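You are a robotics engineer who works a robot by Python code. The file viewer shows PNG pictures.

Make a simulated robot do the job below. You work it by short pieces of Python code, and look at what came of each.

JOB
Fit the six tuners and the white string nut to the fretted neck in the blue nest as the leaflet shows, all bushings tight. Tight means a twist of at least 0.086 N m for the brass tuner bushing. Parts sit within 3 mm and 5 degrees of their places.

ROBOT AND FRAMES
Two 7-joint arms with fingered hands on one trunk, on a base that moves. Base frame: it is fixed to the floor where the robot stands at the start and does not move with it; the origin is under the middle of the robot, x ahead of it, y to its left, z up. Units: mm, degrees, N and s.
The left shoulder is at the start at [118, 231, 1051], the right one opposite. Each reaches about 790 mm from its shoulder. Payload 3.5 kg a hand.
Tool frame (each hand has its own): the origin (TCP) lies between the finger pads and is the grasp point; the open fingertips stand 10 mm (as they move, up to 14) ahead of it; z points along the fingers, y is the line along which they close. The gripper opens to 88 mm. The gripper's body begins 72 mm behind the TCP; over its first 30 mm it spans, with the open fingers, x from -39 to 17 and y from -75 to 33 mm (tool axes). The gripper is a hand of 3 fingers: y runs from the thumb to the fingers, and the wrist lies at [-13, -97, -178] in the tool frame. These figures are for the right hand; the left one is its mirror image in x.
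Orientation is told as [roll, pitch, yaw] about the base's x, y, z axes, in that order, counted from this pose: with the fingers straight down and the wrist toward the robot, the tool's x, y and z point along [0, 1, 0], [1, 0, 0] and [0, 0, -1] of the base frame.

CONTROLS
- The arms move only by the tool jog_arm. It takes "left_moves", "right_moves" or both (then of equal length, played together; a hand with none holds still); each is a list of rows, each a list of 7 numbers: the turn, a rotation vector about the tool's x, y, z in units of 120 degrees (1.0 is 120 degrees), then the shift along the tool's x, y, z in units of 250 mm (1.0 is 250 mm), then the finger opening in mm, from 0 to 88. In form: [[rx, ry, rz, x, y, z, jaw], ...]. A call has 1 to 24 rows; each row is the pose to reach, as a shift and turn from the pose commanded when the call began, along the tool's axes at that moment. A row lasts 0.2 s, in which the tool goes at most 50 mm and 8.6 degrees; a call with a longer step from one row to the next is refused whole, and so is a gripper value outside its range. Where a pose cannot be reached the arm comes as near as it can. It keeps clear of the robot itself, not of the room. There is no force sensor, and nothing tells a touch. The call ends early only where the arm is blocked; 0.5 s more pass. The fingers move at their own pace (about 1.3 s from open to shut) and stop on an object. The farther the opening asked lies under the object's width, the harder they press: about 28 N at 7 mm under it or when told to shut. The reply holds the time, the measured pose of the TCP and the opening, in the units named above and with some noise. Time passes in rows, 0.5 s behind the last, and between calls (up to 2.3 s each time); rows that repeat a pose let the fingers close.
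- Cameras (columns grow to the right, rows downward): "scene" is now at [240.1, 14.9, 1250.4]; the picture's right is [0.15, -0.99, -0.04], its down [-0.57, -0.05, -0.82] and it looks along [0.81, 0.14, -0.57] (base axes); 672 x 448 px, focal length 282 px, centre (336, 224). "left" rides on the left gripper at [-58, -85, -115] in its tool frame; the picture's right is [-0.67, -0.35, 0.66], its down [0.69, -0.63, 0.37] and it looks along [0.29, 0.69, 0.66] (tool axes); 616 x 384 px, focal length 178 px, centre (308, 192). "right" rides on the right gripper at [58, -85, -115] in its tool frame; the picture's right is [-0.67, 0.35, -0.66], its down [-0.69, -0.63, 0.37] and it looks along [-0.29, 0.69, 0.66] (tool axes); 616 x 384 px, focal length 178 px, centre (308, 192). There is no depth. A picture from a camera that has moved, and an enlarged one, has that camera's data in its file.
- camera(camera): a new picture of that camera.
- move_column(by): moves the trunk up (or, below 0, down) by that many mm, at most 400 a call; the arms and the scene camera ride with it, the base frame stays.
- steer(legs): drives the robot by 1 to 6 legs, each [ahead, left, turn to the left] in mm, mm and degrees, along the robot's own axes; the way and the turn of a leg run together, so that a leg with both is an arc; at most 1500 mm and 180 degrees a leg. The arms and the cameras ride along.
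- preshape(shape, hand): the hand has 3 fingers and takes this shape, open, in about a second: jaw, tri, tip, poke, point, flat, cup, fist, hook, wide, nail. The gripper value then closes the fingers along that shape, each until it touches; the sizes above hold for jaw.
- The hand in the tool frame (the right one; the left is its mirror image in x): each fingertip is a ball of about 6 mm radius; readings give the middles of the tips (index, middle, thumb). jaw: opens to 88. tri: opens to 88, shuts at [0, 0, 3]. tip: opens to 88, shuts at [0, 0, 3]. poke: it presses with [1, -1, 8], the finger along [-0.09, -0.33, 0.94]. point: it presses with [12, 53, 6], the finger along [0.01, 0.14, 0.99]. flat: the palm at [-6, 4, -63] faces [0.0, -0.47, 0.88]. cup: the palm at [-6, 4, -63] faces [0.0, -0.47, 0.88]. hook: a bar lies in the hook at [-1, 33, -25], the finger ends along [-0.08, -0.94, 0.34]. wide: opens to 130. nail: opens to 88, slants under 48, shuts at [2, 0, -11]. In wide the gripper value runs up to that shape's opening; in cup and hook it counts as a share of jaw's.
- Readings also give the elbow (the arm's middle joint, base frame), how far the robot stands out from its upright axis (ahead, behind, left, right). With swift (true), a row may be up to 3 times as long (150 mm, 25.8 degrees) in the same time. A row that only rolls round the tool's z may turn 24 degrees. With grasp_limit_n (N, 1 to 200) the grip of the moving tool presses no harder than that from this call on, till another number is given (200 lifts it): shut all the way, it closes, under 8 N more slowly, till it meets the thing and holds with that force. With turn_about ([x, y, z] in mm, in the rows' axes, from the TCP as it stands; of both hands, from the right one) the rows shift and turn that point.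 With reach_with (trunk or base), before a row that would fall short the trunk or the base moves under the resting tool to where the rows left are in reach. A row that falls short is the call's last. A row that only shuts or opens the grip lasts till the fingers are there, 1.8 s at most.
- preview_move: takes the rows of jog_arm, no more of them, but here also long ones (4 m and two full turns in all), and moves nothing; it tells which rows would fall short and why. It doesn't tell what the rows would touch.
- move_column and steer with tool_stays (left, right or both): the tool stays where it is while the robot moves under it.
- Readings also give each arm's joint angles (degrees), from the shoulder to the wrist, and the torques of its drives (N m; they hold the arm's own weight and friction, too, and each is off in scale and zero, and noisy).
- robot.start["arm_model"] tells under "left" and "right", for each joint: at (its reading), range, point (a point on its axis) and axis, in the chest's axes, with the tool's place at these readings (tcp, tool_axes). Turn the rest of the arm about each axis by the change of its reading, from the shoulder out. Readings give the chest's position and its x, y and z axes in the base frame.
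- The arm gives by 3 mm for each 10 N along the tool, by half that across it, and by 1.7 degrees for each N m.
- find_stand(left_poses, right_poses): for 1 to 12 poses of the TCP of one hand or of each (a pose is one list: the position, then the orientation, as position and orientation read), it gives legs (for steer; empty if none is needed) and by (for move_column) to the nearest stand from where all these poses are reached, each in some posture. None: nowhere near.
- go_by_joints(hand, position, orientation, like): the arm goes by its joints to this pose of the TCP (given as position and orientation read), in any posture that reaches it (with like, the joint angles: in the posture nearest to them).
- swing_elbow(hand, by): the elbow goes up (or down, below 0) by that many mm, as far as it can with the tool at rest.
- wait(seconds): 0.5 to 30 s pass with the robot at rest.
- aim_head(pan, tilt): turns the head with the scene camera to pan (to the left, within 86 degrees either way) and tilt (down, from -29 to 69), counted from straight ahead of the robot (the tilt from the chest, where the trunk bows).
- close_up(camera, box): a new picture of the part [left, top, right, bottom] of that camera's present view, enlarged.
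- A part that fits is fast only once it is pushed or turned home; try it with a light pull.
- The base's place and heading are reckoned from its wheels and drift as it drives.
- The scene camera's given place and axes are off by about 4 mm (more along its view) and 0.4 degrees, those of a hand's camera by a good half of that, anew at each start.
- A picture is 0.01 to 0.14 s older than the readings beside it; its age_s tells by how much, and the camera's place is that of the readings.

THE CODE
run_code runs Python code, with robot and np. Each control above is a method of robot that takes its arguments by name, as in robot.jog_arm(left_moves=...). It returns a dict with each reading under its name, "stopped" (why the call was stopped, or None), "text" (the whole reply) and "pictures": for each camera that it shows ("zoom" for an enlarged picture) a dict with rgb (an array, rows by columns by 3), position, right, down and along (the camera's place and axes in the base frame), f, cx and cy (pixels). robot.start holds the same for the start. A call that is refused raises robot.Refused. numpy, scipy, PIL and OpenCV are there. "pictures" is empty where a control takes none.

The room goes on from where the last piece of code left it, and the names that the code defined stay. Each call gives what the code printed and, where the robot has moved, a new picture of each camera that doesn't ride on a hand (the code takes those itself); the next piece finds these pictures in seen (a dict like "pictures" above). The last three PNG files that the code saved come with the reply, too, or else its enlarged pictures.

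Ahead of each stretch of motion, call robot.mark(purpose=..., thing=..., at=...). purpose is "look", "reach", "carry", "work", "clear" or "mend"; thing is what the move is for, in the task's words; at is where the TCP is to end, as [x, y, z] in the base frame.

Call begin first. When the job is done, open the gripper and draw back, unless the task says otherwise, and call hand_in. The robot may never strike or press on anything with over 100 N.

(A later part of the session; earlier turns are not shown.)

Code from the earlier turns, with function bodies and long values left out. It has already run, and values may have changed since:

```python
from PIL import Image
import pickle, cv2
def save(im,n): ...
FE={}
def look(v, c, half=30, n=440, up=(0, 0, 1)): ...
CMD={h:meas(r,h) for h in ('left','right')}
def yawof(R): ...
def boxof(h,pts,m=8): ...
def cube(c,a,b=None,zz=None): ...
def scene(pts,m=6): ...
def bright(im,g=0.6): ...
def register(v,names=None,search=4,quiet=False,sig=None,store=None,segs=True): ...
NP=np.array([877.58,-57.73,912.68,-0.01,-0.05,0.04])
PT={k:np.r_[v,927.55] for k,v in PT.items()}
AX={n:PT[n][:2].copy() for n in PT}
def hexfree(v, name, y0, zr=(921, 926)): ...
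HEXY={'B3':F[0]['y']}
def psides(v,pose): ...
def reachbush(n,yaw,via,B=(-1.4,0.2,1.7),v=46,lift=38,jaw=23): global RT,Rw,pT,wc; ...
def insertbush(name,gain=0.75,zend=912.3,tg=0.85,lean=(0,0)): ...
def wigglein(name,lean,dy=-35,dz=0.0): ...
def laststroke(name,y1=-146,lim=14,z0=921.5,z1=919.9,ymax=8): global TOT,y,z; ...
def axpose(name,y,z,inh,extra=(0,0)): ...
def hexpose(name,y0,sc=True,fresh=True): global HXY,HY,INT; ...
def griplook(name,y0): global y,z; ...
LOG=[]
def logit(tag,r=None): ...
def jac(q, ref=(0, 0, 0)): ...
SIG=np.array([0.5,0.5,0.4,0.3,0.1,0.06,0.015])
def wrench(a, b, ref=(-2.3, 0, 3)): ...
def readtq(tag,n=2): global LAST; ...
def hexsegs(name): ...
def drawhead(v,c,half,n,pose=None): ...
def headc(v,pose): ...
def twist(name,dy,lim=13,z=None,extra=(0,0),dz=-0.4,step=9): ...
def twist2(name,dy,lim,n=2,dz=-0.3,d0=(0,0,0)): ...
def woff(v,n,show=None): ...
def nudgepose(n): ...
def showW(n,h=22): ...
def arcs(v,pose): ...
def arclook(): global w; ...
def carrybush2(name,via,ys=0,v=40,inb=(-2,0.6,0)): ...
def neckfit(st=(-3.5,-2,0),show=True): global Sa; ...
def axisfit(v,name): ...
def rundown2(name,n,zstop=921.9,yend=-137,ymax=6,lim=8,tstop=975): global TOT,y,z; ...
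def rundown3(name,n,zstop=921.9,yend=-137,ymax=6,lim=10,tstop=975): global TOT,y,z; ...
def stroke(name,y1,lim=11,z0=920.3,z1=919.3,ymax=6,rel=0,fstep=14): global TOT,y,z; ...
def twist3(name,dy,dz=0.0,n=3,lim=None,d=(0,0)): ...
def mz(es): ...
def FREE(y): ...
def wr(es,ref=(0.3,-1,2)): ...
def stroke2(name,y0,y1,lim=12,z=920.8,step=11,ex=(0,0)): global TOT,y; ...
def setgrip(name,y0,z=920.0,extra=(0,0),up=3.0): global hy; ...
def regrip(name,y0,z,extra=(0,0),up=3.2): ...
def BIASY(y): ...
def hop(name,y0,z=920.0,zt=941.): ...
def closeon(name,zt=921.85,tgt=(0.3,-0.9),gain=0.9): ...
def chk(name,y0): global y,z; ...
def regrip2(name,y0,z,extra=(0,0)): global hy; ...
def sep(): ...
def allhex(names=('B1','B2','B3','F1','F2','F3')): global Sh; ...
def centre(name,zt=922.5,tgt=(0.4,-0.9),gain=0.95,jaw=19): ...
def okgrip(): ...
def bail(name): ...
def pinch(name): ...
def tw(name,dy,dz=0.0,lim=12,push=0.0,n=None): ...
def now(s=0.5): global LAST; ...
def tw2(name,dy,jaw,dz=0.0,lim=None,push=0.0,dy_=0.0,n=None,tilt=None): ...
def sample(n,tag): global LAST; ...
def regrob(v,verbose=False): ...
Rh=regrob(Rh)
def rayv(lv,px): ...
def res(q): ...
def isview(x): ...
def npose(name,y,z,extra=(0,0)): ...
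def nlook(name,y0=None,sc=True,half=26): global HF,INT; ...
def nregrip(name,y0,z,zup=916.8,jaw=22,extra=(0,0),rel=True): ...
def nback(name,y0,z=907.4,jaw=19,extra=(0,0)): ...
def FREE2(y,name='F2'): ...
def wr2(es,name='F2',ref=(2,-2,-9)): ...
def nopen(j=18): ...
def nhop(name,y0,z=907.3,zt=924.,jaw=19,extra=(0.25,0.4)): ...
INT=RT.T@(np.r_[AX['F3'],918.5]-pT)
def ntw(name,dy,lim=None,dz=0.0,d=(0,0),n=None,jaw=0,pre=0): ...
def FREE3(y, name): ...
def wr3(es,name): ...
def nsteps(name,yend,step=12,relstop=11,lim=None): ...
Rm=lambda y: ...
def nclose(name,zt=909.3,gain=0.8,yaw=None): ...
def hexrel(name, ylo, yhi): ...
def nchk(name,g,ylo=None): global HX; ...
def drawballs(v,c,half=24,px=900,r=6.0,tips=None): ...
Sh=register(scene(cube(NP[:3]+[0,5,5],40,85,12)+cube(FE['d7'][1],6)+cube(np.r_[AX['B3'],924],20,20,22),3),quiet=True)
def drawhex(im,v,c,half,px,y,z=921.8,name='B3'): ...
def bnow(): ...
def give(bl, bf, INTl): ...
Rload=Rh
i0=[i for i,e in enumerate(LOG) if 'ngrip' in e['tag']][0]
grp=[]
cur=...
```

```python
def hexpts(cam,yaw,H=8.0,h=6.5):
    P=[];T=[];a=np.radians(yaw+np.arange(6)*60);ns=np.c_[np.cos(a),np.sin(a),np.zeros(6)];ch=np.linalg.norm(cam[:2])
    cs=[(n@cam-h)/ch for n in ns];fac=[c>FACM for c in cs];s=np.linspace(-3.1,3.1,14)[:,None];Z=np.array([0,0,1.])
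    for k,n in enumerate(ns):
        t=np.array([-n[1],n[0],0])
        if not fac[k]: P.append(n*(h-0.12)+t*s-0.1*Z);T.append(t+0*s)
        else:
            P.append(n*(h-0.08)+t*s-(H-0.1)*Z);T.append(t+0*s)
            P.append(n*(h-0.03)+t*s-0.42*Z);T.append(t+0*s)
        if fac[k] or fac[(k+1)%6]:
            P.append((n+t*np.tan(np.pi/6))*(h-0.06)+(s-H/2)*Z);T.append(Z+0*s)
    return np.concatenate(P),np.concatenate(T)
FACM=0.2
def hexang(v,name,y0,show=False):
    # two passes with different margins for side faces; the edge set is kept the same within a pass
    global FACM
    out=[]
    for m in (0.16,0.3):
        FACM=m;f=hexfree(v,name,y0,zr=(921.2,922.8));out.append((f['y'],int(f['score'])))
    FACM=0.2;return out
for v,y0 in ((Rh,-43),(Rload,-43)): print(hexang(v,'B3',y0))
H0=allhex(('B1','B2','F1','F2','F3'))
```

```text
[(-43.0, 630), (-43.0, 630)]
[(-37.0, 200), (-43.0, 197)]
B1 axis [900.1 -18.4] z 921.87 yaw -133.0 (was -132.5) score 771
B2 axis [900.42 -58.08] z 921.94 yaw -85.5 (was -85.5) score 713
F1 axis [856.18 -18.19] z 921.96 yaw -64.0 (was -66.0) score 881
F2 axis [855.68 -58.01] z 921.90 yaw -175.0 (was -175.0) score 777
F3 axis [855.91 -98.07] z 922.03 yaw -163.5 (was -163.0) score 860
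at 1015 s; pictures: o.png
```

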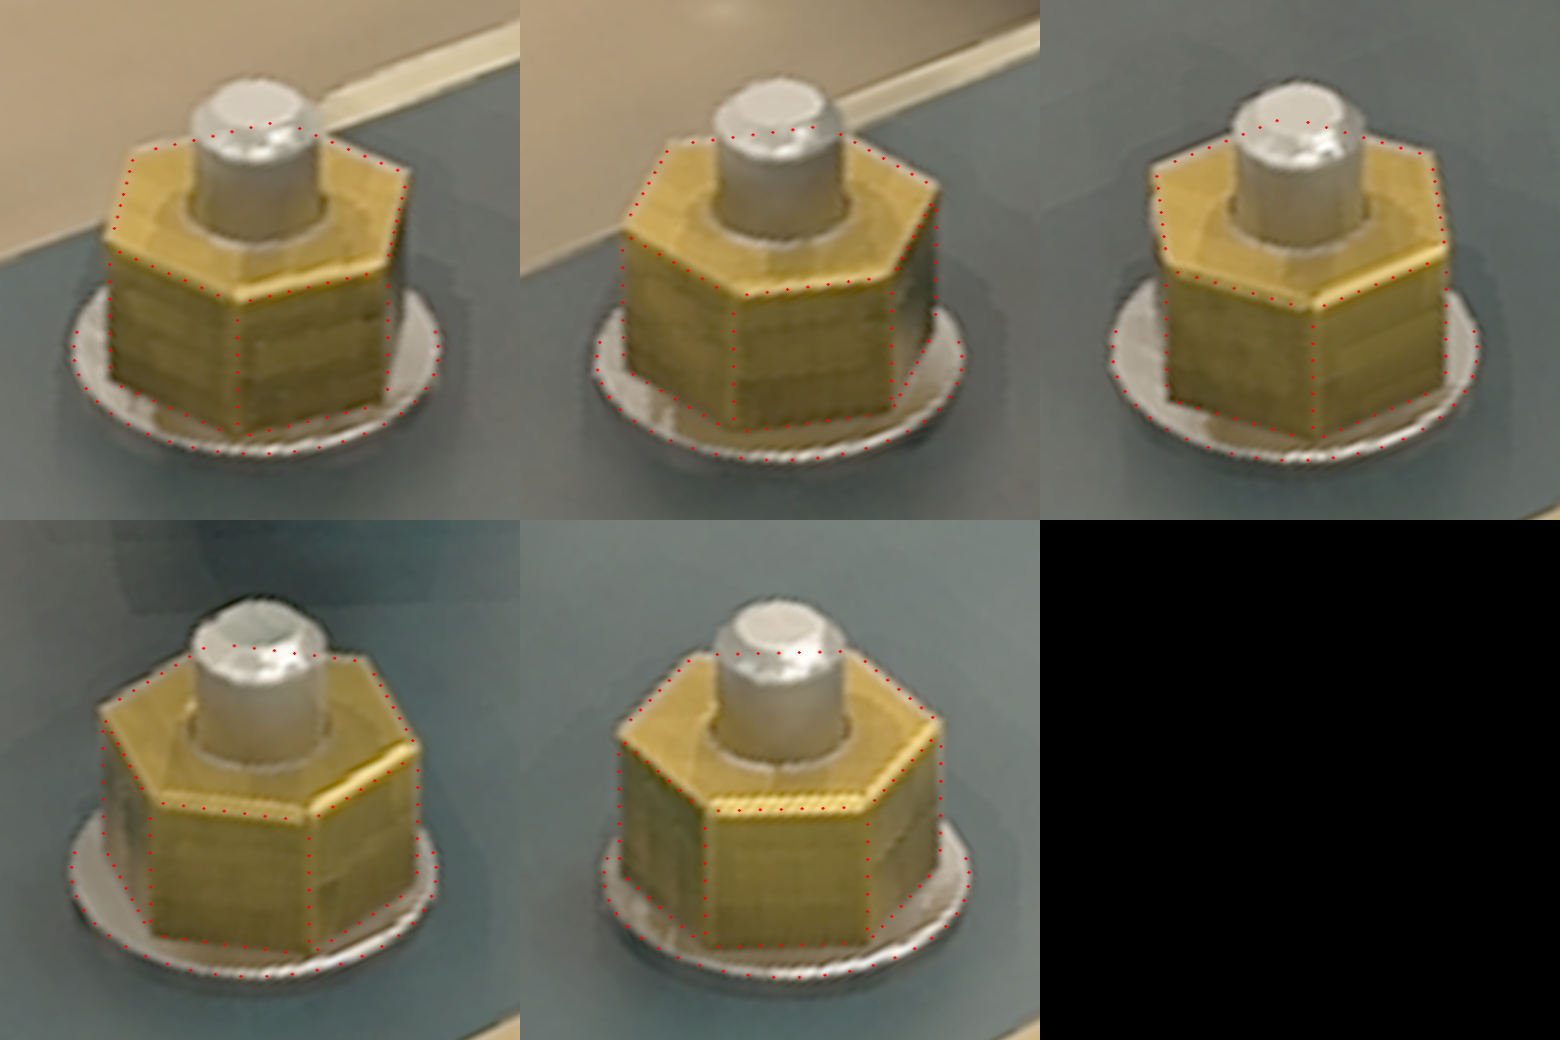

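```python
HEXY['B3']=-103.;HEXY['F1']=-64.;hexsegs('B3');hexsegs('F1')
ok=nclose('B3',yaw=-42,zt=909.5)
if ok:
    ntw('B3',-1,dz=905.0-CMD['right'][0][2],n=2,d=(0,-0.3))
    ntw('B3',-11,lim=13,pre=2,n=2,d=(-0.3,0))
    g=LOG[-1:];nchk('B3',g);BL=bnow();IL=INT.copy();Rload=Rh
```

```text
right t 1016.7 p [ 899.2  -100.02  909.9 ] yaw -41.9 err [-2.54  1.04  2.04] [-0.16  0.27  0.14] open 9.8 
   closed [[3.1, 7.9, -10.8], [-7.2, -3.1, -42.0], [2.8, -13.4, -11.7]] sep 21.3 OK
right t 1017.4 p [ 898.91 -100.08  909.4 ] yaw -42.8 err [-2.57  0.77  4.4 ] [0.07 0.07 0.25] open 8.8 
    [[3.3, 7.6, -10.4], [2.8, -13.4, -11.7]] sep 21.0 [10.61, -1.06, 4.64, 0.07, 0.73, 0.17, -0.09]
right t 1018.5 p [ 899.02 -100.67  909.6 ] yaw -53.5 err [-1.81  0.18  4.6 ] [-0.18 -0.26  0.45] open 7.7 
    [[5.3, 7.8, -10.5], [0.6, -12.2, -11.5]] sep 20.0 [11.19, -0.81, 4.63, -0.49, 0.41, -0.3, -0.05]
reg [-0.12 -0.07 -0.63 -0.07 -0.01  0.15] [0.14 0.12 0.1 ] score 131 n 15 alt None
bias [[-1.53, 0.05, 3.86], [-0.25, -0.27, 0.61]]
TCP [ 899.3  -100.79  908.86] yaw -53.4 axis in tool [ 2.3  -1.76 -9.72] | hex [(-41.49999999999999, 921.7, 280)] | op 7.7 [[5.3, 7.8, -10.5], [-6.7, -2.7, -49.6], [0.6, -12.2, -11.5]]
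   ==> hex -43.5 (score 281) rel 9.9 wrench [ 1.724 -1.749  7.031 -0.044] tips x 5.3 0.6 sep 20.0 TCP z 908.86 gauge 0.036
at 1019 s; pictures: scene, o.png
```

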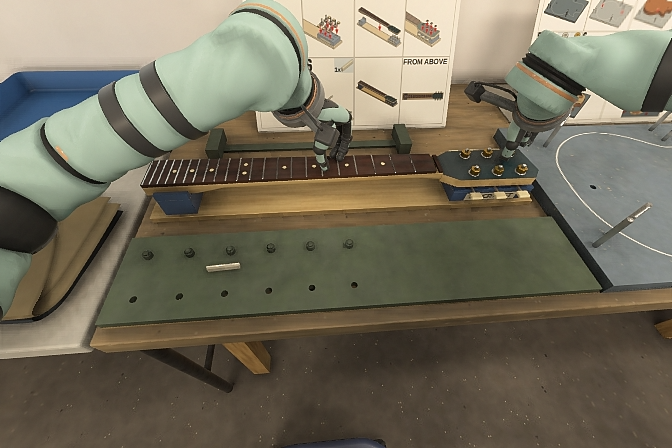

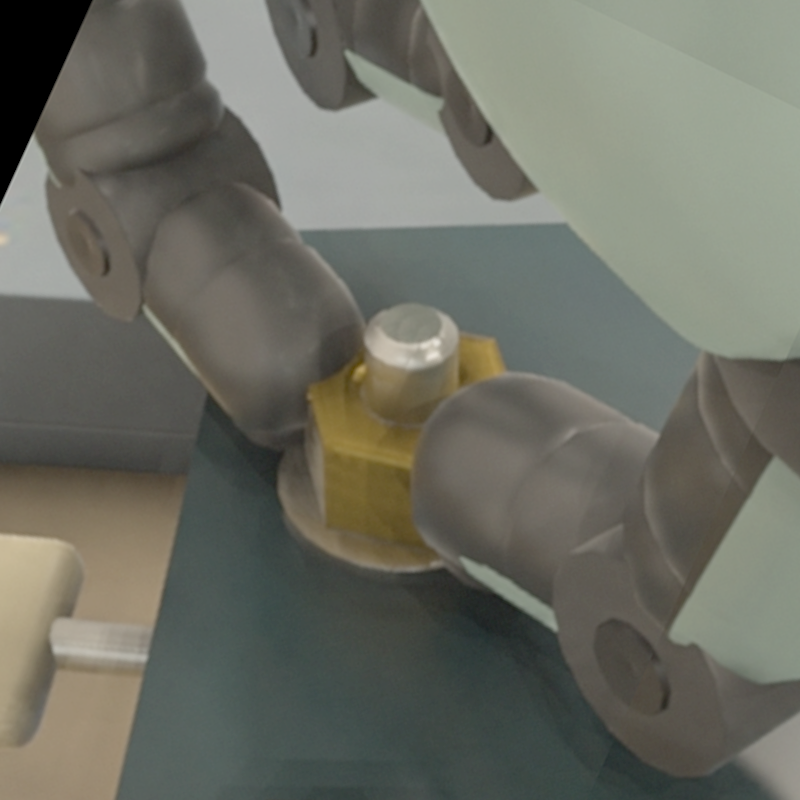

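```python
print(SIG)
J=jac(LOG[-1]['q'],(2.3,-1.9,-9));np.set_printoptions(suppress=True,linewidth=160);print(J.round(3));print(LOG[-1]['q'])
A=np.r_[J/SIG[:,None],np.c_[np.zeros((2,3)),np.eye(2)/0.02,np.zeros(2)]];Pn=np.linalg.pinv(A);print('Mz weights',(Pn[5,:7]/SIG).round(3),'sd',np.linalg.norm(Pn[5]).round(3));print('Fx weights',(Pn[0,:7]/SIG).round(2),np.linalg.norm(Pn[0]))
for e in LOG[-22:]: print(e['tag'],np.round(e['q'],1),e['t'])
```

```text
[0.5   0.5   0.4   0.3   0.1   0.06  0.015]
[[ 0.213 -0.015 -0.468 -0.497  0.831 -0.252]
 [-0.283  0.264 -0.056  0.173  0.379  0.909]
 [ 0.28  -0.124 -0.291  0.007  0.922 -0.386]
 [-0.014 -0.327  0.133  0.277 -0.373 -0.885]
 [-0.049 -0.153  0.09   0.936 -0.103  0.337]
 [-0.15  -0.014  0.021  0.165 -0.378  0.911]
 [ 0.026  0.012 -0.009 -0.     0.602  0.799]]
[ 128.7   76.5 -116.1  102.6 -135.7   93.3 -101. ]
Mz weights [-0.001 -0.001 -0.     0.005  0.055  0.163  1.05 ] sd 0.022
Fx weights [-0.2  -0.2  -0.06  0.16  0.43 -5.68  6.61] 0.40488626287522306
B3 ngrip [ 127.2   85.6 -114.2  107.2 -131.7   72.6 -118.1] [12.56 -0.79  6.52 -1.34 -0.08 -0.16  0.  ]
B3 ntwist [ 126.9   85.3 -114.2  107.1 -131.9   72.8 -117.4] [ 8.8  -1.54  4.93  0.37  0.5   0.09 -0.04]
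B3 ntwist [ 128.    80.  -115.2  105.  -135.3   85.4 -106.7] [10.01 -1.18  5.01 -1.    0.37 -0.09  0.01]
B3 nhold [ 128.    80.  -115.2  104.9 -135.3   85.5 -106.6] [10.77 -0.86  4.72 -0.69  0.32  0.    0.05]
B3 nopen [ 127.8   80.  -115.3  105.2 -135.5   85.5 -106.2] [13.62 -0.26  6.28 -2.29 -0.43 -0.13  0.01]
B3 nfree [ 126.7   85.1 -113.5  107.5 -133.4   75.  -116.1] [12.24 -0.61  6.72 -2.33 -0.45 -0.28  0.02]
B3 ngrip [ 126.3   86.1 -113.2  107.6 -132.3   72.7 -118.4] [12.43 -0.8   6.06 -1.58  0.05  0.   -0.03]
B3 ntwist [ 126.1   85.8 -113.2  107.5 -132.8   73.2 -117.4] [ 9.35 -0.27  3.49  0.39  0.47  0.37 -0.11]
B3 ntwist [ 127.1   82.3 -114.   106.3 -135.5   82.4 -110.1] [ 6.02 -0.43  1.97  0.96  1.26  1.28 -0.11]
B3 nhold [ 127.1   82.3 -113.9  106.3 -135.5   82.4 -110.1] [ 6.97 -0.21  2.02  1.18  1.38  1.27 -0.16]
B3 nopen [ 128.7   82.1 -116.2  106.6 -134.9   81.6 -109. ] [13.33 -0.35  6.09 -2.12 -0.31 -0.14 -0.05]
B3 nfree [ 128.    84.8 -115.   107.5 -133.    75.2 -115.5] [12.31  0.07  6.96 -1.74 -0.36 -0.26 -0.02]
B3 ngrip [ 128.    85.4 -114.7  107.4 -132.2   74.1 -117.1] [12.16 -1.25  6.6  -1.54 -0.08 -0.29  0.01]
B3 ntwist [ 127.7   85.  -114.7  107.2 -132.3   74.2 -116.5] [ 9.2  -1.88  5.06 -0.12  0.57 -0.26  0.05]
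B3 ntwist [ 128.2   81.8 -115.3  106.  -134.6   82.1 -109.3] [10.74 -2.03  4.87 -0.62  0.38 -0.75  0.04]
B3 ntwist [ 128.6   79.8 -115.7  105.  -135.5   86.7 -105.5] [10.1  -0.99  4.56 -0.64  0.52  0.08  0.04]
B3 ntwist [ 128.8   78.9 -115.9  104.2 -135.2   88.8 -104.4] [ 8.96 -0.27  3.54  0.2   0.61  0.91 -0.1 ]
B3 nopen [ 128.7   78.9 -116.   104.4 -135.3   88.9 -104.1] [13.91 -0.75  6.18 -1.89 -0.41 -0.06  0.  ]
B3 nfree [ 128.3   81.3 -115.1  106.  -135.1   83.9 -108.2] [13.05  0.08  6.55 -2.19 -0.37 -0.18 -0.01]
B3 ngrip [ 128.5   80.7 -115.3  105.5 -135.2   85.2 -107.8] [14.06  0.04  7.08 -1.88 -0.42 -0.3   0.04]
B3 ntwist [ 128.3   80.5 -115.3  105.4 -135.4   85.5 -107.1] [10.61 -1.06  4.64  0.07  0.73  0.17 -0.09]
B3 ntwist [ 128.7   76.5 -116.1  102.6 -135.7   93.3 -101. ] [11.19 -0.81  4.63 -0.49  0.41 -0.3  -0.05]
at 1019 s; pictures: none, as the robot has not moved
```

```python
def mzs(g,name): 
    v=np.array([wr3([e],name) for e in g]);print('   Mz each',v[:,3].round(2),'mean %.3f'%v[:,3].mean(),'F',v[:,:3].mean(0).round(1),'idx x %.1f th x %.1f'%tuple(np.mean([e['tips'] for e in g],0)[[0,2],0]));return v[:,3].mean()
g=sample(3,'B3 nhold');mzs(g,'B3')
ntw('B3',-6,n=1,d=(-0.3,0))
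g=sample(3,'B3 nhold');mzs(g,'B3');nchk('B3',g);BL=bnow();IL=INT.copy();Rload=Rh
```

```text
B3 nhold mean [10.375 -0.665  4.128 -0.47   0.57   0.075 -0.027] sd [0.772 0.191 0.952 0.354 0.288 0.561 0.095]
    [[3.7, 5.8, -10.6], [3.2, -11.5, -12.3]] sep 17.3 op 5.7 z [900.4 -99.9 909.6]
   Mz each [-0.04  0.05  0.11  0.08] mean 0.050 F [-0.  -1.9  7.5] idx x 4.9 th x 1.2
right t 1020.7 p [900.19 -98.82 910.4 ] yaw -59.6 err [-0.16  2.03  5.4 ] [-0.09 -0.05  0.45] open 6.0 
    [[2.3, 6.9, -11.7], [3.1, -11.0, -13.4]] sep 17.9 [7.69, 0.89, 1.66, 0.15, 1.48, 2.07, -0.29]
B3 nhold mean [ 7.928  0.915  1.642  0.552  1.52   1.902 -0.298] sd [0.229 0.108 0.177 0.271 0.032 0.113 0.017]
    [[2.3, 6.9, -11.7], [3.1, -11.0, -13.4]] sep 17.9 op 5.6 z [900.2 -98.9 910.5]
   Mz each [0.14 0.12 0.08 0.1 ] mean 0.112 F [-11.4  -3.7   7.7] idx x 2.3 th x 3.1
reg [-0.71 -0.73 -0.73  0.05  0.05  0.13] [0.15 0.13 0.12] score 133 n 15 alt None
bias [[0.49, 1.3, 4.65], [-0.13, -0.05, 0.58]]
TCP [900.84 -99.55 909.65] yaw -59.4 axis in tool [ 0.09 -1.76 -8.92] | hex [(-50.999999999999986, 921.93, 216)] | op 5.6 [[2.3, 6.9, -11.7], [-6.7, -2.7, -49.6], [3.1, -11.0, -13.4]]
   ==> hex -51.0 (score 216) rel 8.4 wrench [-11.433  -3.643   7.76    0.111] tips x 2.3 3.1 sep 17.9 TCP z 909.65 gauge 0.024
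at 1022 s; pictures: scene, o.png
```

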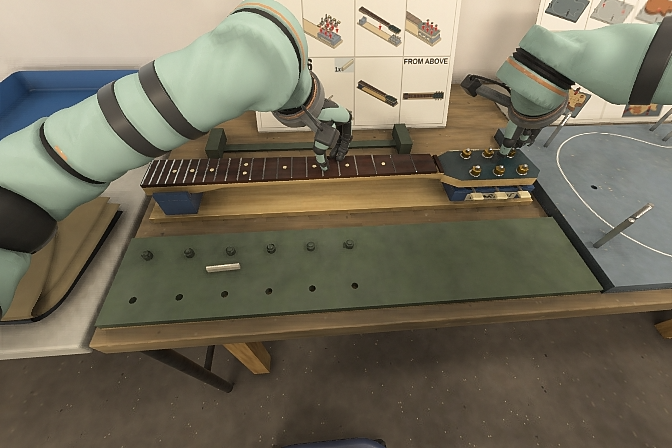

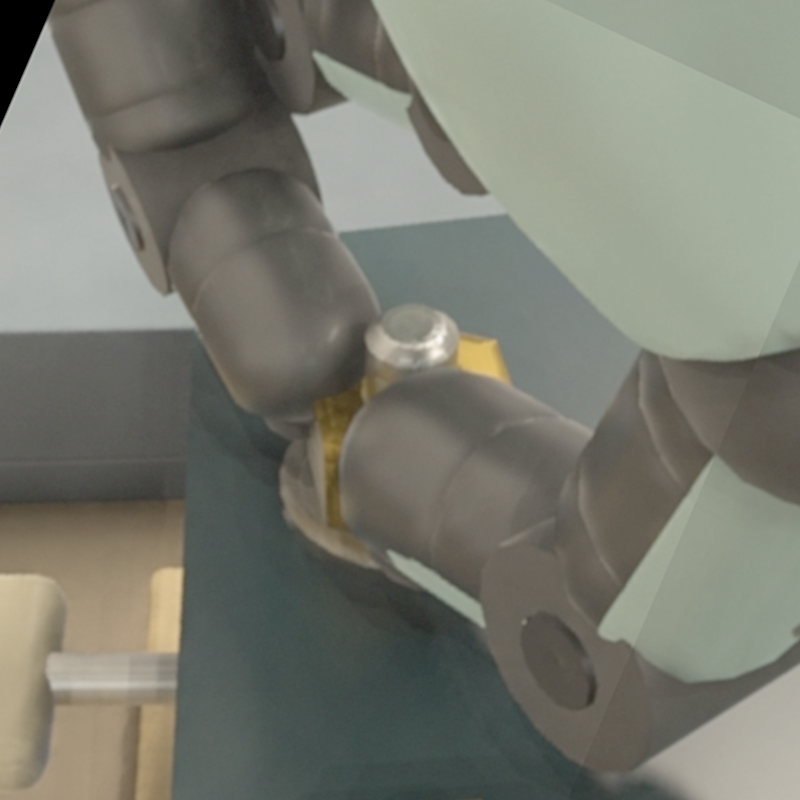

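```python
nopen(19);logit('B3 nopen');nlook('B3',-50,sc=False);give(BL,bnow(),IL);print(hexrel('B3',-62,-38),hexang(Rh,'B3',-50))
im1=np.array(Image.open('o.png').convert('RGB'));im0=bright(look(Rload,np.r_[PT['B3'][:2],921],26,800)['rgb'],0.55)
H0=allhex(('B1','B2','F1','F2','F3'))
save(np.hstack([im0,im1]),'o.png')
```

```text
right t 1023.7 p [ 898.3 -100.6  906.8] yaw -59.7 err [-2.05  0.24  1.8 ] [0.04 0.14 0.35] open 20.4 
[[2.4, 16.5, -10.1], [-6.9, -3.4, -40.4], [1.1, -16.0, -11.9]]
reg [-0.28 -0.45 -0.49 -0.04  0.06  0.09] [0.15 0.14 0.13] score 114 n 15 alt None
bias [[-1.89, -0.02, 1.29], [-0.01, 0.2, 0.44]]
TCP [ 898.46 -100.87  906.29] yaw -59.6 axis in tool [  2.77  -1.62 -12.28] | hex [(-50.0, 921.9, 596)] | op 20.4 [[2.4, 16.5, -10.1], [-6.9, -3.4, -40.4], [1.1, -16.0, -11.9]]
   give: F [-18.2  -1.1  11.1] M tcp 0.082  M axis 0.114
(595, -50.0, 921.8600000000002, 1.1102230246251565e-16) [(-48.0, 601), (-50.0, 596)]
B1 axis [900.15 -18.39] z 921.90 yaw -134.0 (was -132.5) score 770
B2 axis [900.44 -58.11] z 921.90 yaw -84.5 (was -85.5) score 741
F1 axis [856.24 -18.2 ] z 921.83 yaw -63.0 (was -64.0) score 876
F2 axis [855.75 -58.17] z 921.80 yaw -175.0 (was -175.0) score 728
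F3 axis [856.08 -98.02] z 921.93 yaw -163.0 (was -163.0) score 786
at 1030 s; pictures: scene, o.png
```

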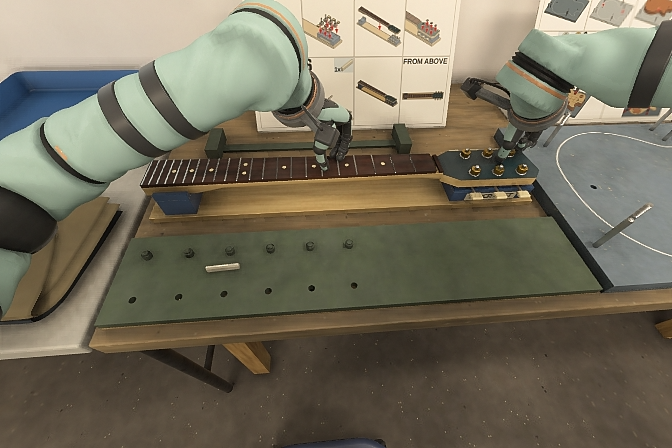

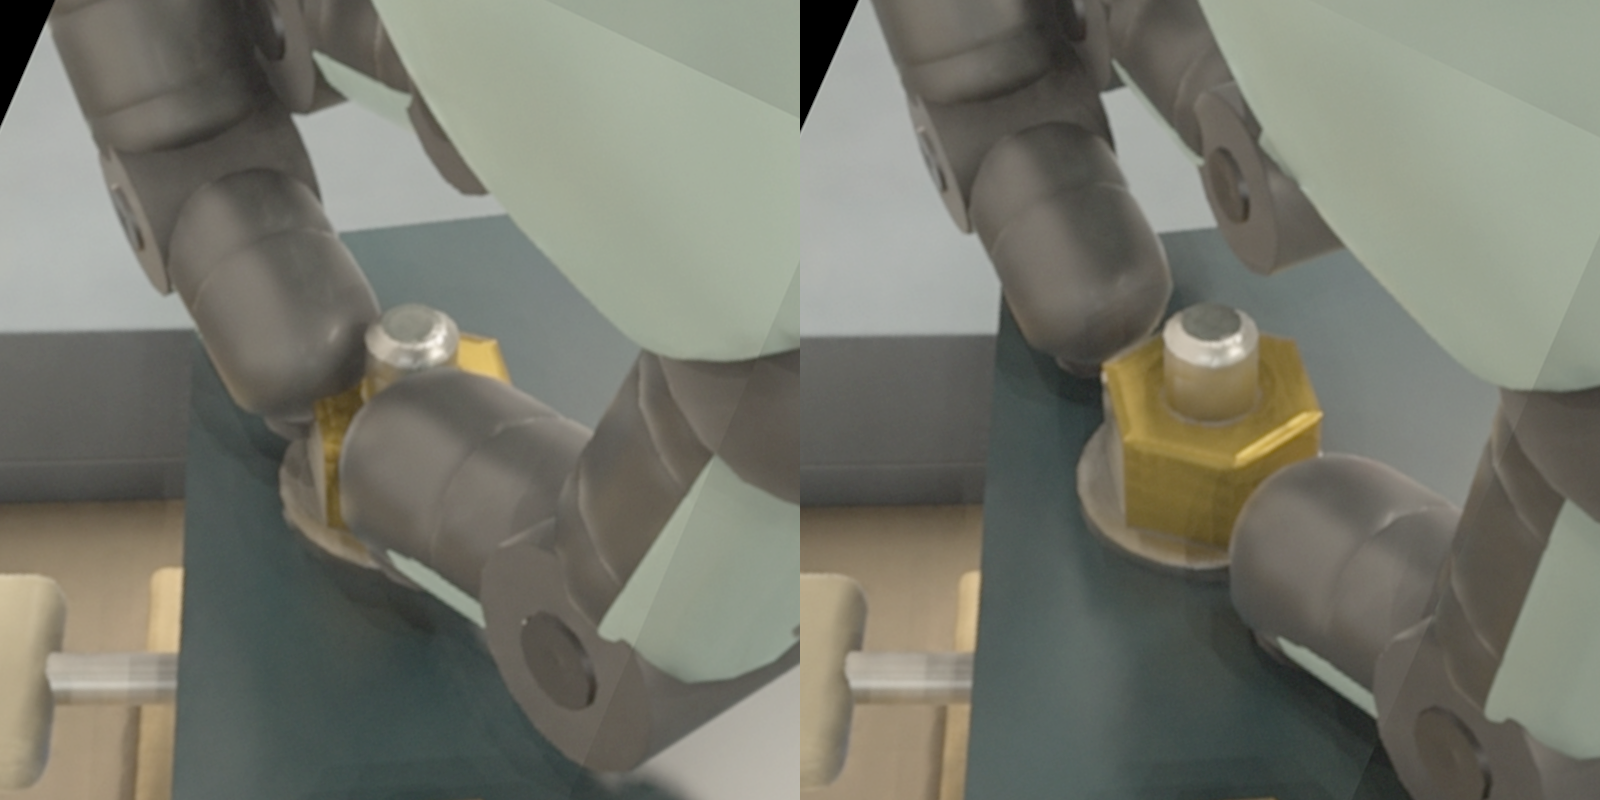

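```python
c=np.r_[AX['B3'],917];ims=[]
for k in range(3):
    r=robot.close_up(camera='right',box=boxof('right',cube(c,14,14,10),3)) 
    print(r['text'][:200].replace('\n',' '))
    ims.append(cv2.resize(bright(r['pictures']['zoom']['rgb'],0.6),None,fx=600/r['pictures']['zoom']['rgb'].shape[0],fy=600/r['pictures']['zoom']['rgb'].shape[0]))
save(np.hstack(ims),'o.png')
```

```text
6.86 times; it has an f, cx and cy of its own
6.86 times; it has an f, cx and cy of its own
6.86 times; it has an f, cx and cy of its own
at 1032 s; pictures: none, as the robot has not moved
```

```python
print([i.shape for i in ims])
save(np.hstack(ims),'o3.png')
print(np.abs(ims[0].astype(int)-ims[2]).mean())
```

```text
[(600, 962, 3), (600, 962, 3), (600, 962, 3)]
1.3994248094248094
at 1032 s; pictures: none, as the robot has not moved
```

```python
import os
save(np.vstack([ims[0],ims[2]]),'o.png');print(os.path.abspath('o.png'))
```

```text
/workdir/runs/start0/o.png
at 1032 s; pictures: o.png
```

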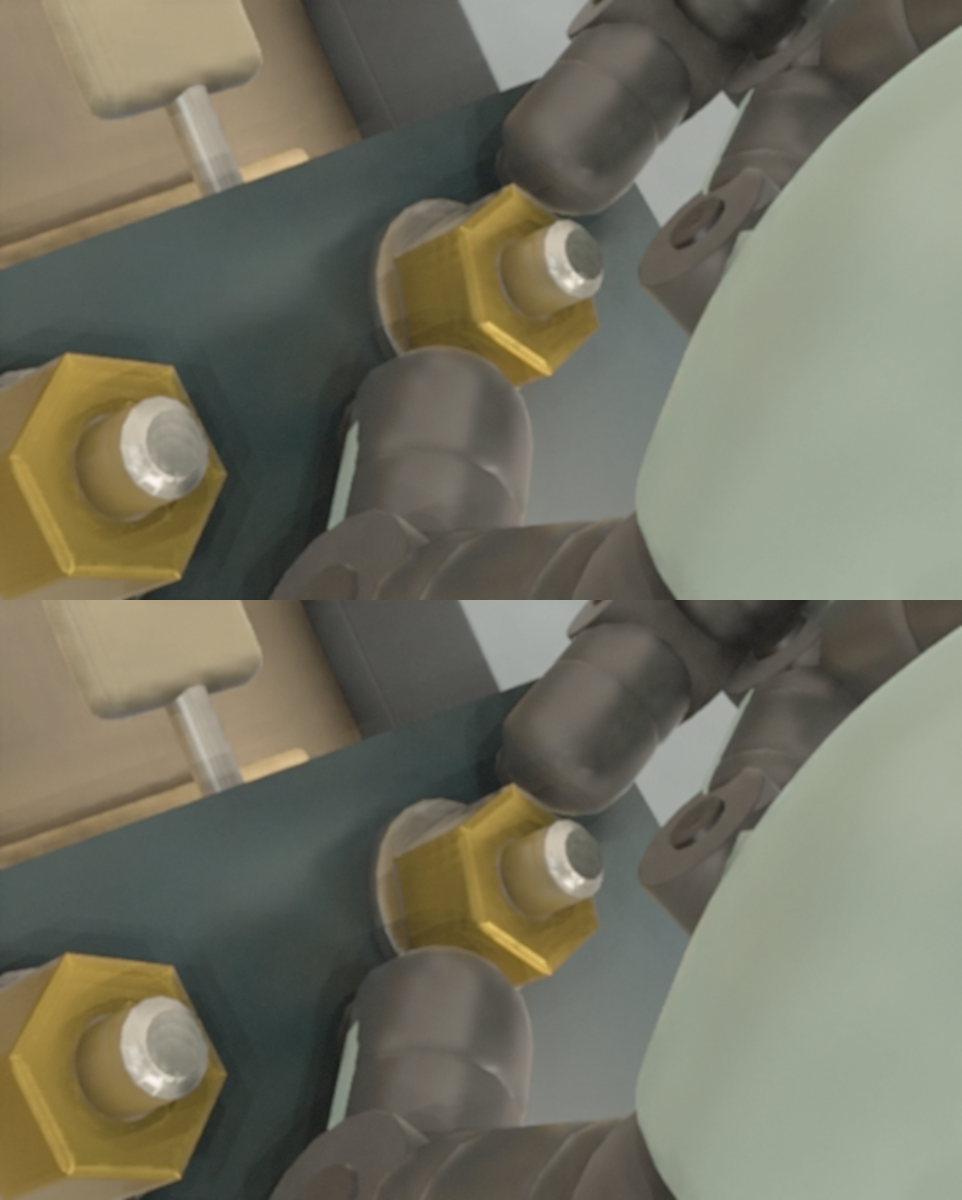

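```python
HEXY['B3']=-110.;hexsegs('B3');inh=np.array([2.4,-1.9])
nback('B3',10.5,z=907.3,extra=(0.4,0.3))
nlook('B3',10)
```

```text
right t 1034.0 p [901.63 -98.34 909.7 ] yaw 10.5 err [-1.6   1.33  2.4 ] [-0.13  0.18  0.05] open 19.0 
[11.36, -0.51, 7.18, -2.08, -0.1, -0.45, 0.05]
reg [ 0.72 -0.27 -0.13  0.04  0.14  0.05] [0.09 0.14 0.11] score 161 n 15 alt None
bias [[-0.76, 0.33, 1.96], [-0.1, 0.32, 0.1]]
TCP [902.47 -99.33 909.26] yaw 10.6 axis in tool [ 2.08 -2.   -9.3 ] | hex [(11.5, 921.99, 517), (12.0, 922.0, 685)] | op 19.0 [[2.4, 16.5, -10.1], [-6.9, -3.4, -40.4], [1.3, -16.6, -10.7]]
at 1034 s; pictures: scene, o.png
```

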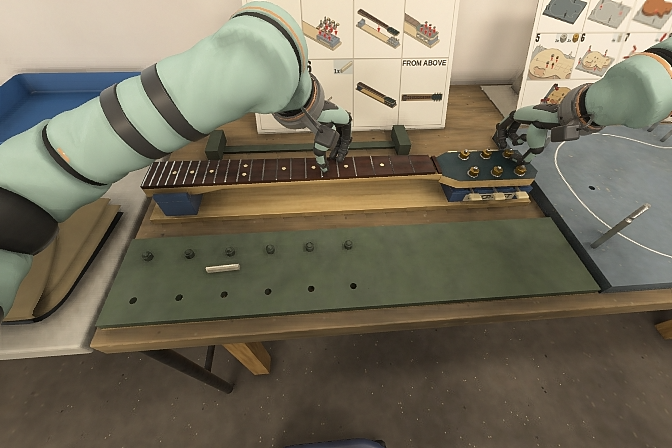

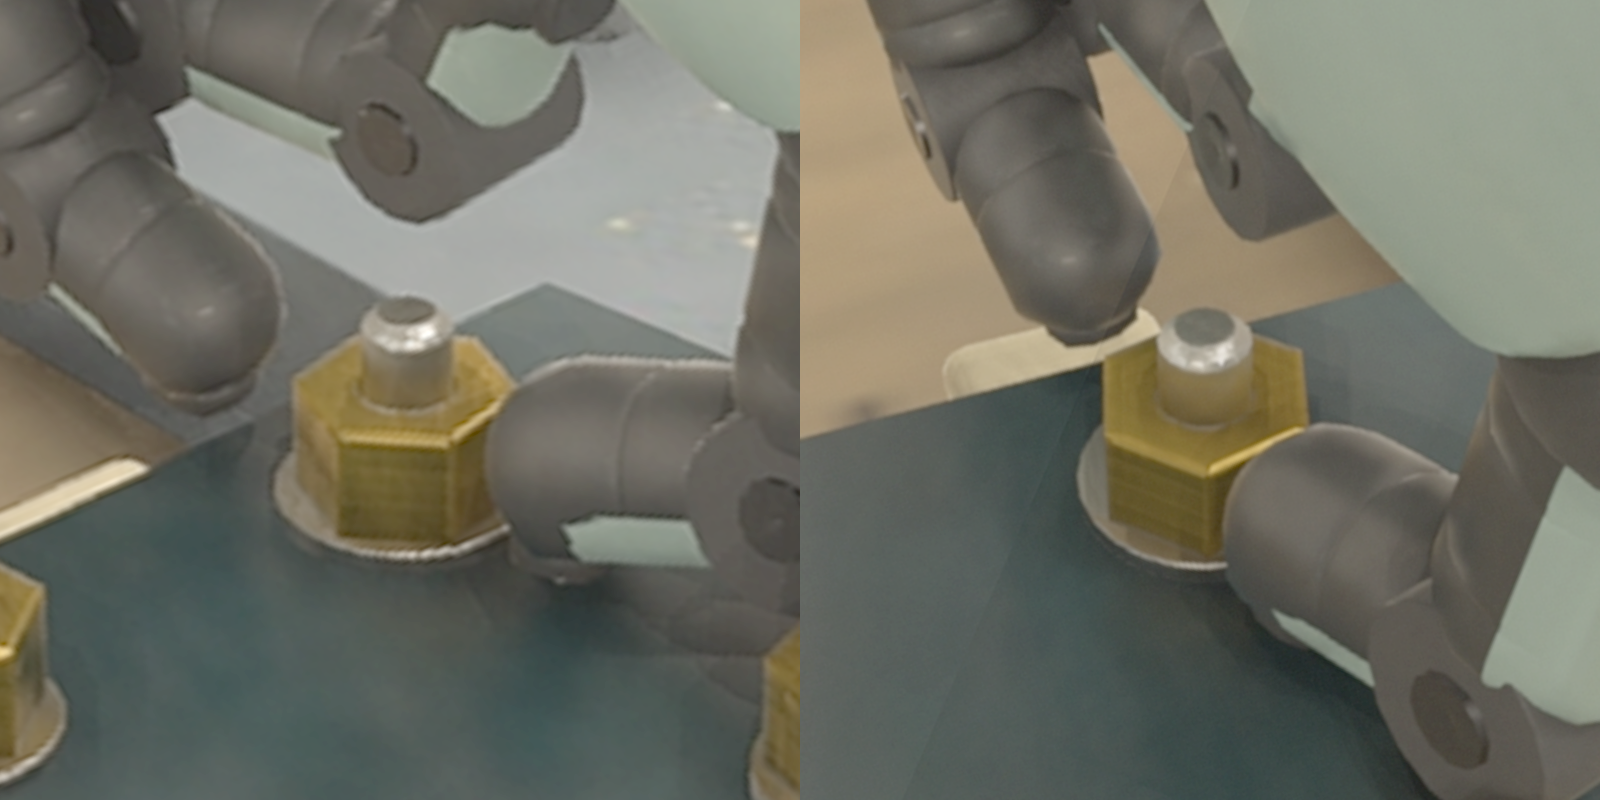

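```python
HEXY['B3']=-108.5
def side(name,half=20,px=800):
    c=np.r_[AX[name],919];v=register(scene(cube(NP[:3]+[0,5,5],40,85,12)+cube(FE['d7'][1],6)+cube(c,20,20,22),3),quiet=True);return v,bright(look(v,c,half,px)['rgb'],0.55)
ok=nclose('B3',yaw=11.5,zt=909.4)
if ok:
    ntw('B3',-1,dz=904.4-CMD['right'][0][2],n=2,d=(0,-0.3))
    v0,s0=side('B3')
    ntw('B3',-12,lim=16,pre=2,n=2)
    g=sample(1,'B3 nhold');mzs(g,'B3');nchk('B3',g);BL=bnow();IL=INT.copy();Rload=Rh;im1=np.array(Image.open('o.png').convert('RGB'))
    v1,s1=side('B3');print(hexang(v1,'B3',5))
    save(np.hstack([s0,s1]),'o2.png')
```

```text
right t 1035.5 p [901.95 -97.87 910.  ] yaw 11.5 err [-1.28  2.02  2.59] [0.06 0.22 0.05] open 7.0 
   closed [[2.7, 8.2, -10.7], [-7.9, -3.5, -40.2], [3.3, -13.1, -12.0]] sep 21.3 OK
right t 1036.3 p [900.79 -99.82 908.9 ] yaw 10.7 err [-2.11  0.17  4.5 ] [0.28 0.15 0.26] open 8.6 
    [[2.6, 7.2, -11.3], [3.3, -13.1, -12.0]] sep 20.3 [8.61, -0.37, 4.05, 0.53, 0.55, 0.72, -0.01]
right t 1037.5 p [901.23 -97.29 908.6 ] yaw -1.0 err [-1.3   3.17  4.2 ] [0.1  0.1  0.45] open 7.6 
    [[3.4, 8.3, -10.0], [-0.4, -13.2, -12.4]] sep 21.5 [8.88, 0.52, 4.05, -1.19, 0.01, 1.01, -0.05]
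B3 nhold mean [ 8.575  0.45   4.125 -1.33   0.05   0.945 -0.05 ] sd [0.431 0.099 0.106 0.198 0.057 0.092 0.   ]
    [[3.4, 8.3, -10.0], [-0.4, -13.2, -12.4]] sep 21.5 op 7.6 z [901.1 -97.3 908.6]
   Mz each [0.15 0.13] mean 0.141 F [-3.  -6.3  3.2] idx x 3.4 th x -0.4
reg [ 0.92 -0.93  0.5  -0.05  0.18  0.08] [0.1  0.15 0.1 ] score 159 n 14 alt (99, array([ 0.1, -0.8,  0.6]))
bias [[-0.14, 1.83, 4.2], [0.05, 0.28, 0.53]]
TCP [902.39 -98.64 908.6 ] yaw -1.0 axis in tool [ 0.9  -2.25 -9.97] | hex [(11.999999999999998, 921.67, 401)] | op 7.6 [[3.4, 8.3, -10.0], [-6.9, -2.9, -48.6], [-0.4, -13.2, -12.4]]
   ==> hex 12.0 (score 401) rel 13.0 wrench [-3.036 -6.346  3.204  0.14 ] tips x 3.4 -0.4 sep 21.5 TCP z 908.60 gauge 0.106
[(7.5, 297), (7.5, 297)]
at 1038 s; pictures: scene, o.png, o2.png
```

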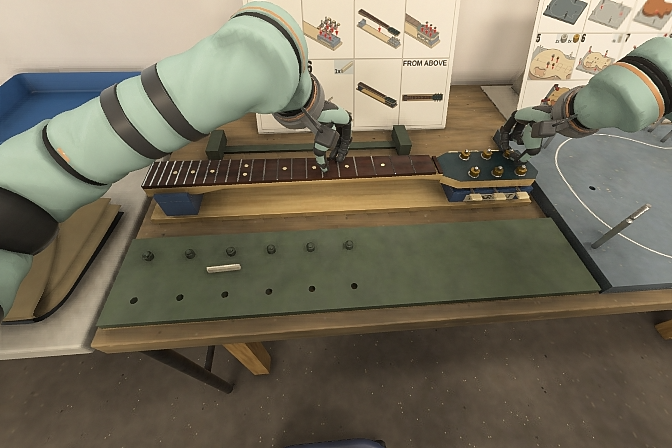

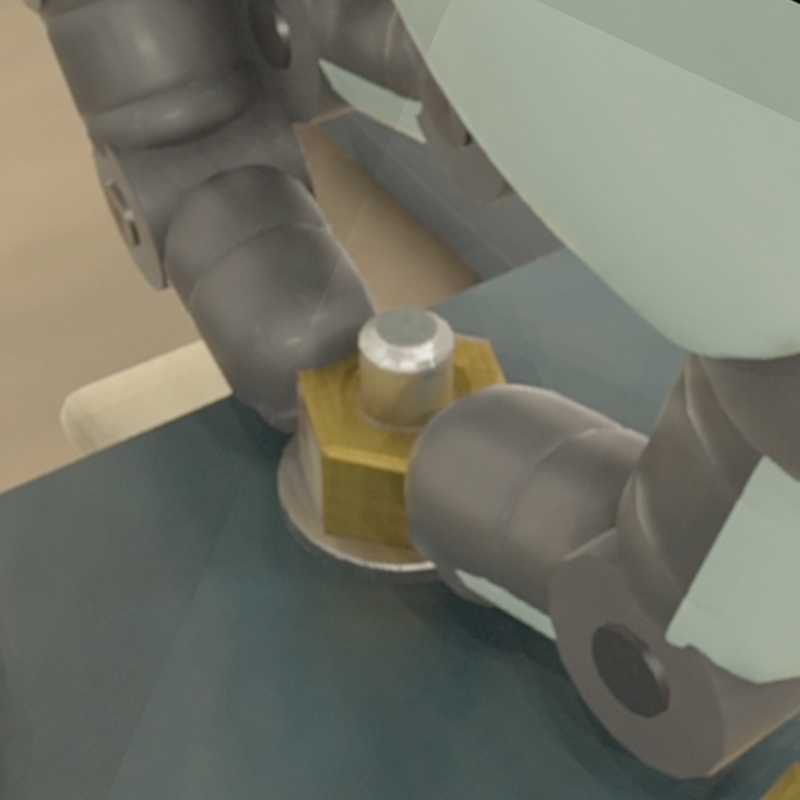

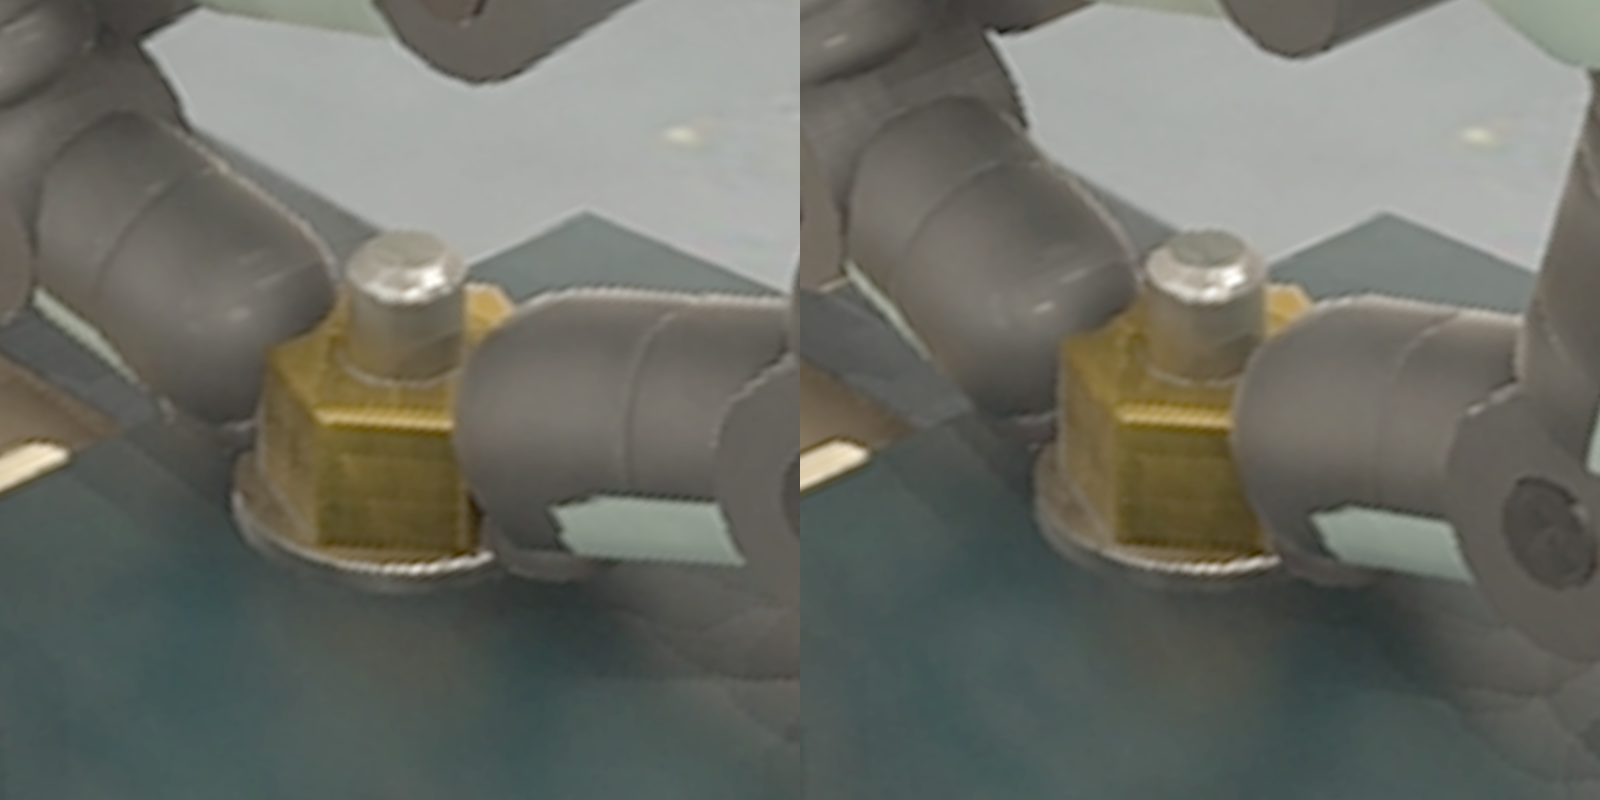

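```python
ntw('B3',-5,n=1,d=(-0.3,0))
g=sample(2,'B3 nhold');mzs(g,'B3');nchk('B3',g);BL=bnow();IL=INT.copy();Rload=Rh;im1=np.array(Image.open('o.png').convert('RGB'))
v1,s1=side('B3')
nopen(19);logit('B3 nopen');nlook('B3',10);give(BL,bnow(),IL)
save(np.hstack([s1,im1]),'o2.png')
```

```text
right t 1038.6 p [901.13 -97.31 908.7 ] yaw -5.8 err [-1.21  3.57  4.3 ] [0.11 0.09 0.75] open 7.6 
    [[3.4, 8.3, -10.0], [-1.0, -13.0, -11.6]] sep 21.3 [7.67, 0.72, 2.61, -1.2, 0.07, 1.38, -0.06]
B3 nhold mean [ 7.383  0.793  2.773 -1.4    0.107  1.317 -0.053] sd [0.325 0.095 0.165 0.187 0.035 0.057 0.006]
    [[3.4, 8.3, -10.0], [-1.0, -13.0, -11.6]] sep 21.3 op 7.6 z [901.1 -97.3 908.7]
   Mz each [0.22 0.22 0.22] mean 0.223 F [-4.9 -6.3  5.5] idx x 3.4 th x -1.0
reg [ 1.   -0.68 -0.32 -0.04  0.17  0.06] [0.1  0.15 0.1 ] score 159 n 15 alt None
bias [[0.0, 2.26, 4.34], [0.06, 0.16, 0.71]]
TCP [902.34 -98.62 908.74] yaw -5.8 axis in tool [ 0.67 -2.25 -9.84] | hex [(10.0, 921.66, 405)] | op 7.6 [[3.4, 8.3, -10.0], [-6.9, -2.9, -48.6], [-1.0, -13.0, -11.6]]
   ==> hex 7.5 (score 406) rel 13.3 wrench [-4.912 -6.308  5.54   0.223] tips x 3.4 -1.0 sep 21.3 TCP z 908.74 gauge 0.141
right t 1040.9 p [ 902.52 -100.31  907.9 ] yaw -6.3 err [0.18 0.57 3.5 ] [0.22 0.18 0.26] open 20.5 
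[[3.4, 16.6, -10.1], [-7.1, -2.1, -48.5], [0.7, -15.0, -12.6]]
reg [ 0.52  0.46  0.18 -0.04  0.18  0.07] [0.11 0.14 0.11] score 152 n 15 alt None
bias [[0.54, 0.77, 2.82], [0.18, 0.36, 0.32]]
TCP [ 902.87 -100.11  907.22] yaw -6.2 axis in tool [  2.1   -2.94 -11.36] | hex [(9.5, 921.57, 398), (10.0, 921.76, 628)] | op 20.5 [[3.4, 16.6, -10.1], [-7.1, -2.1, -48.5], [0.7, -15.0, -12.6]]
   give: F [-9.5  4.4  5.1] M tcp 0.228  M axis 0.246
at 1041 s; pictures: scene, o.png, o2.png
```

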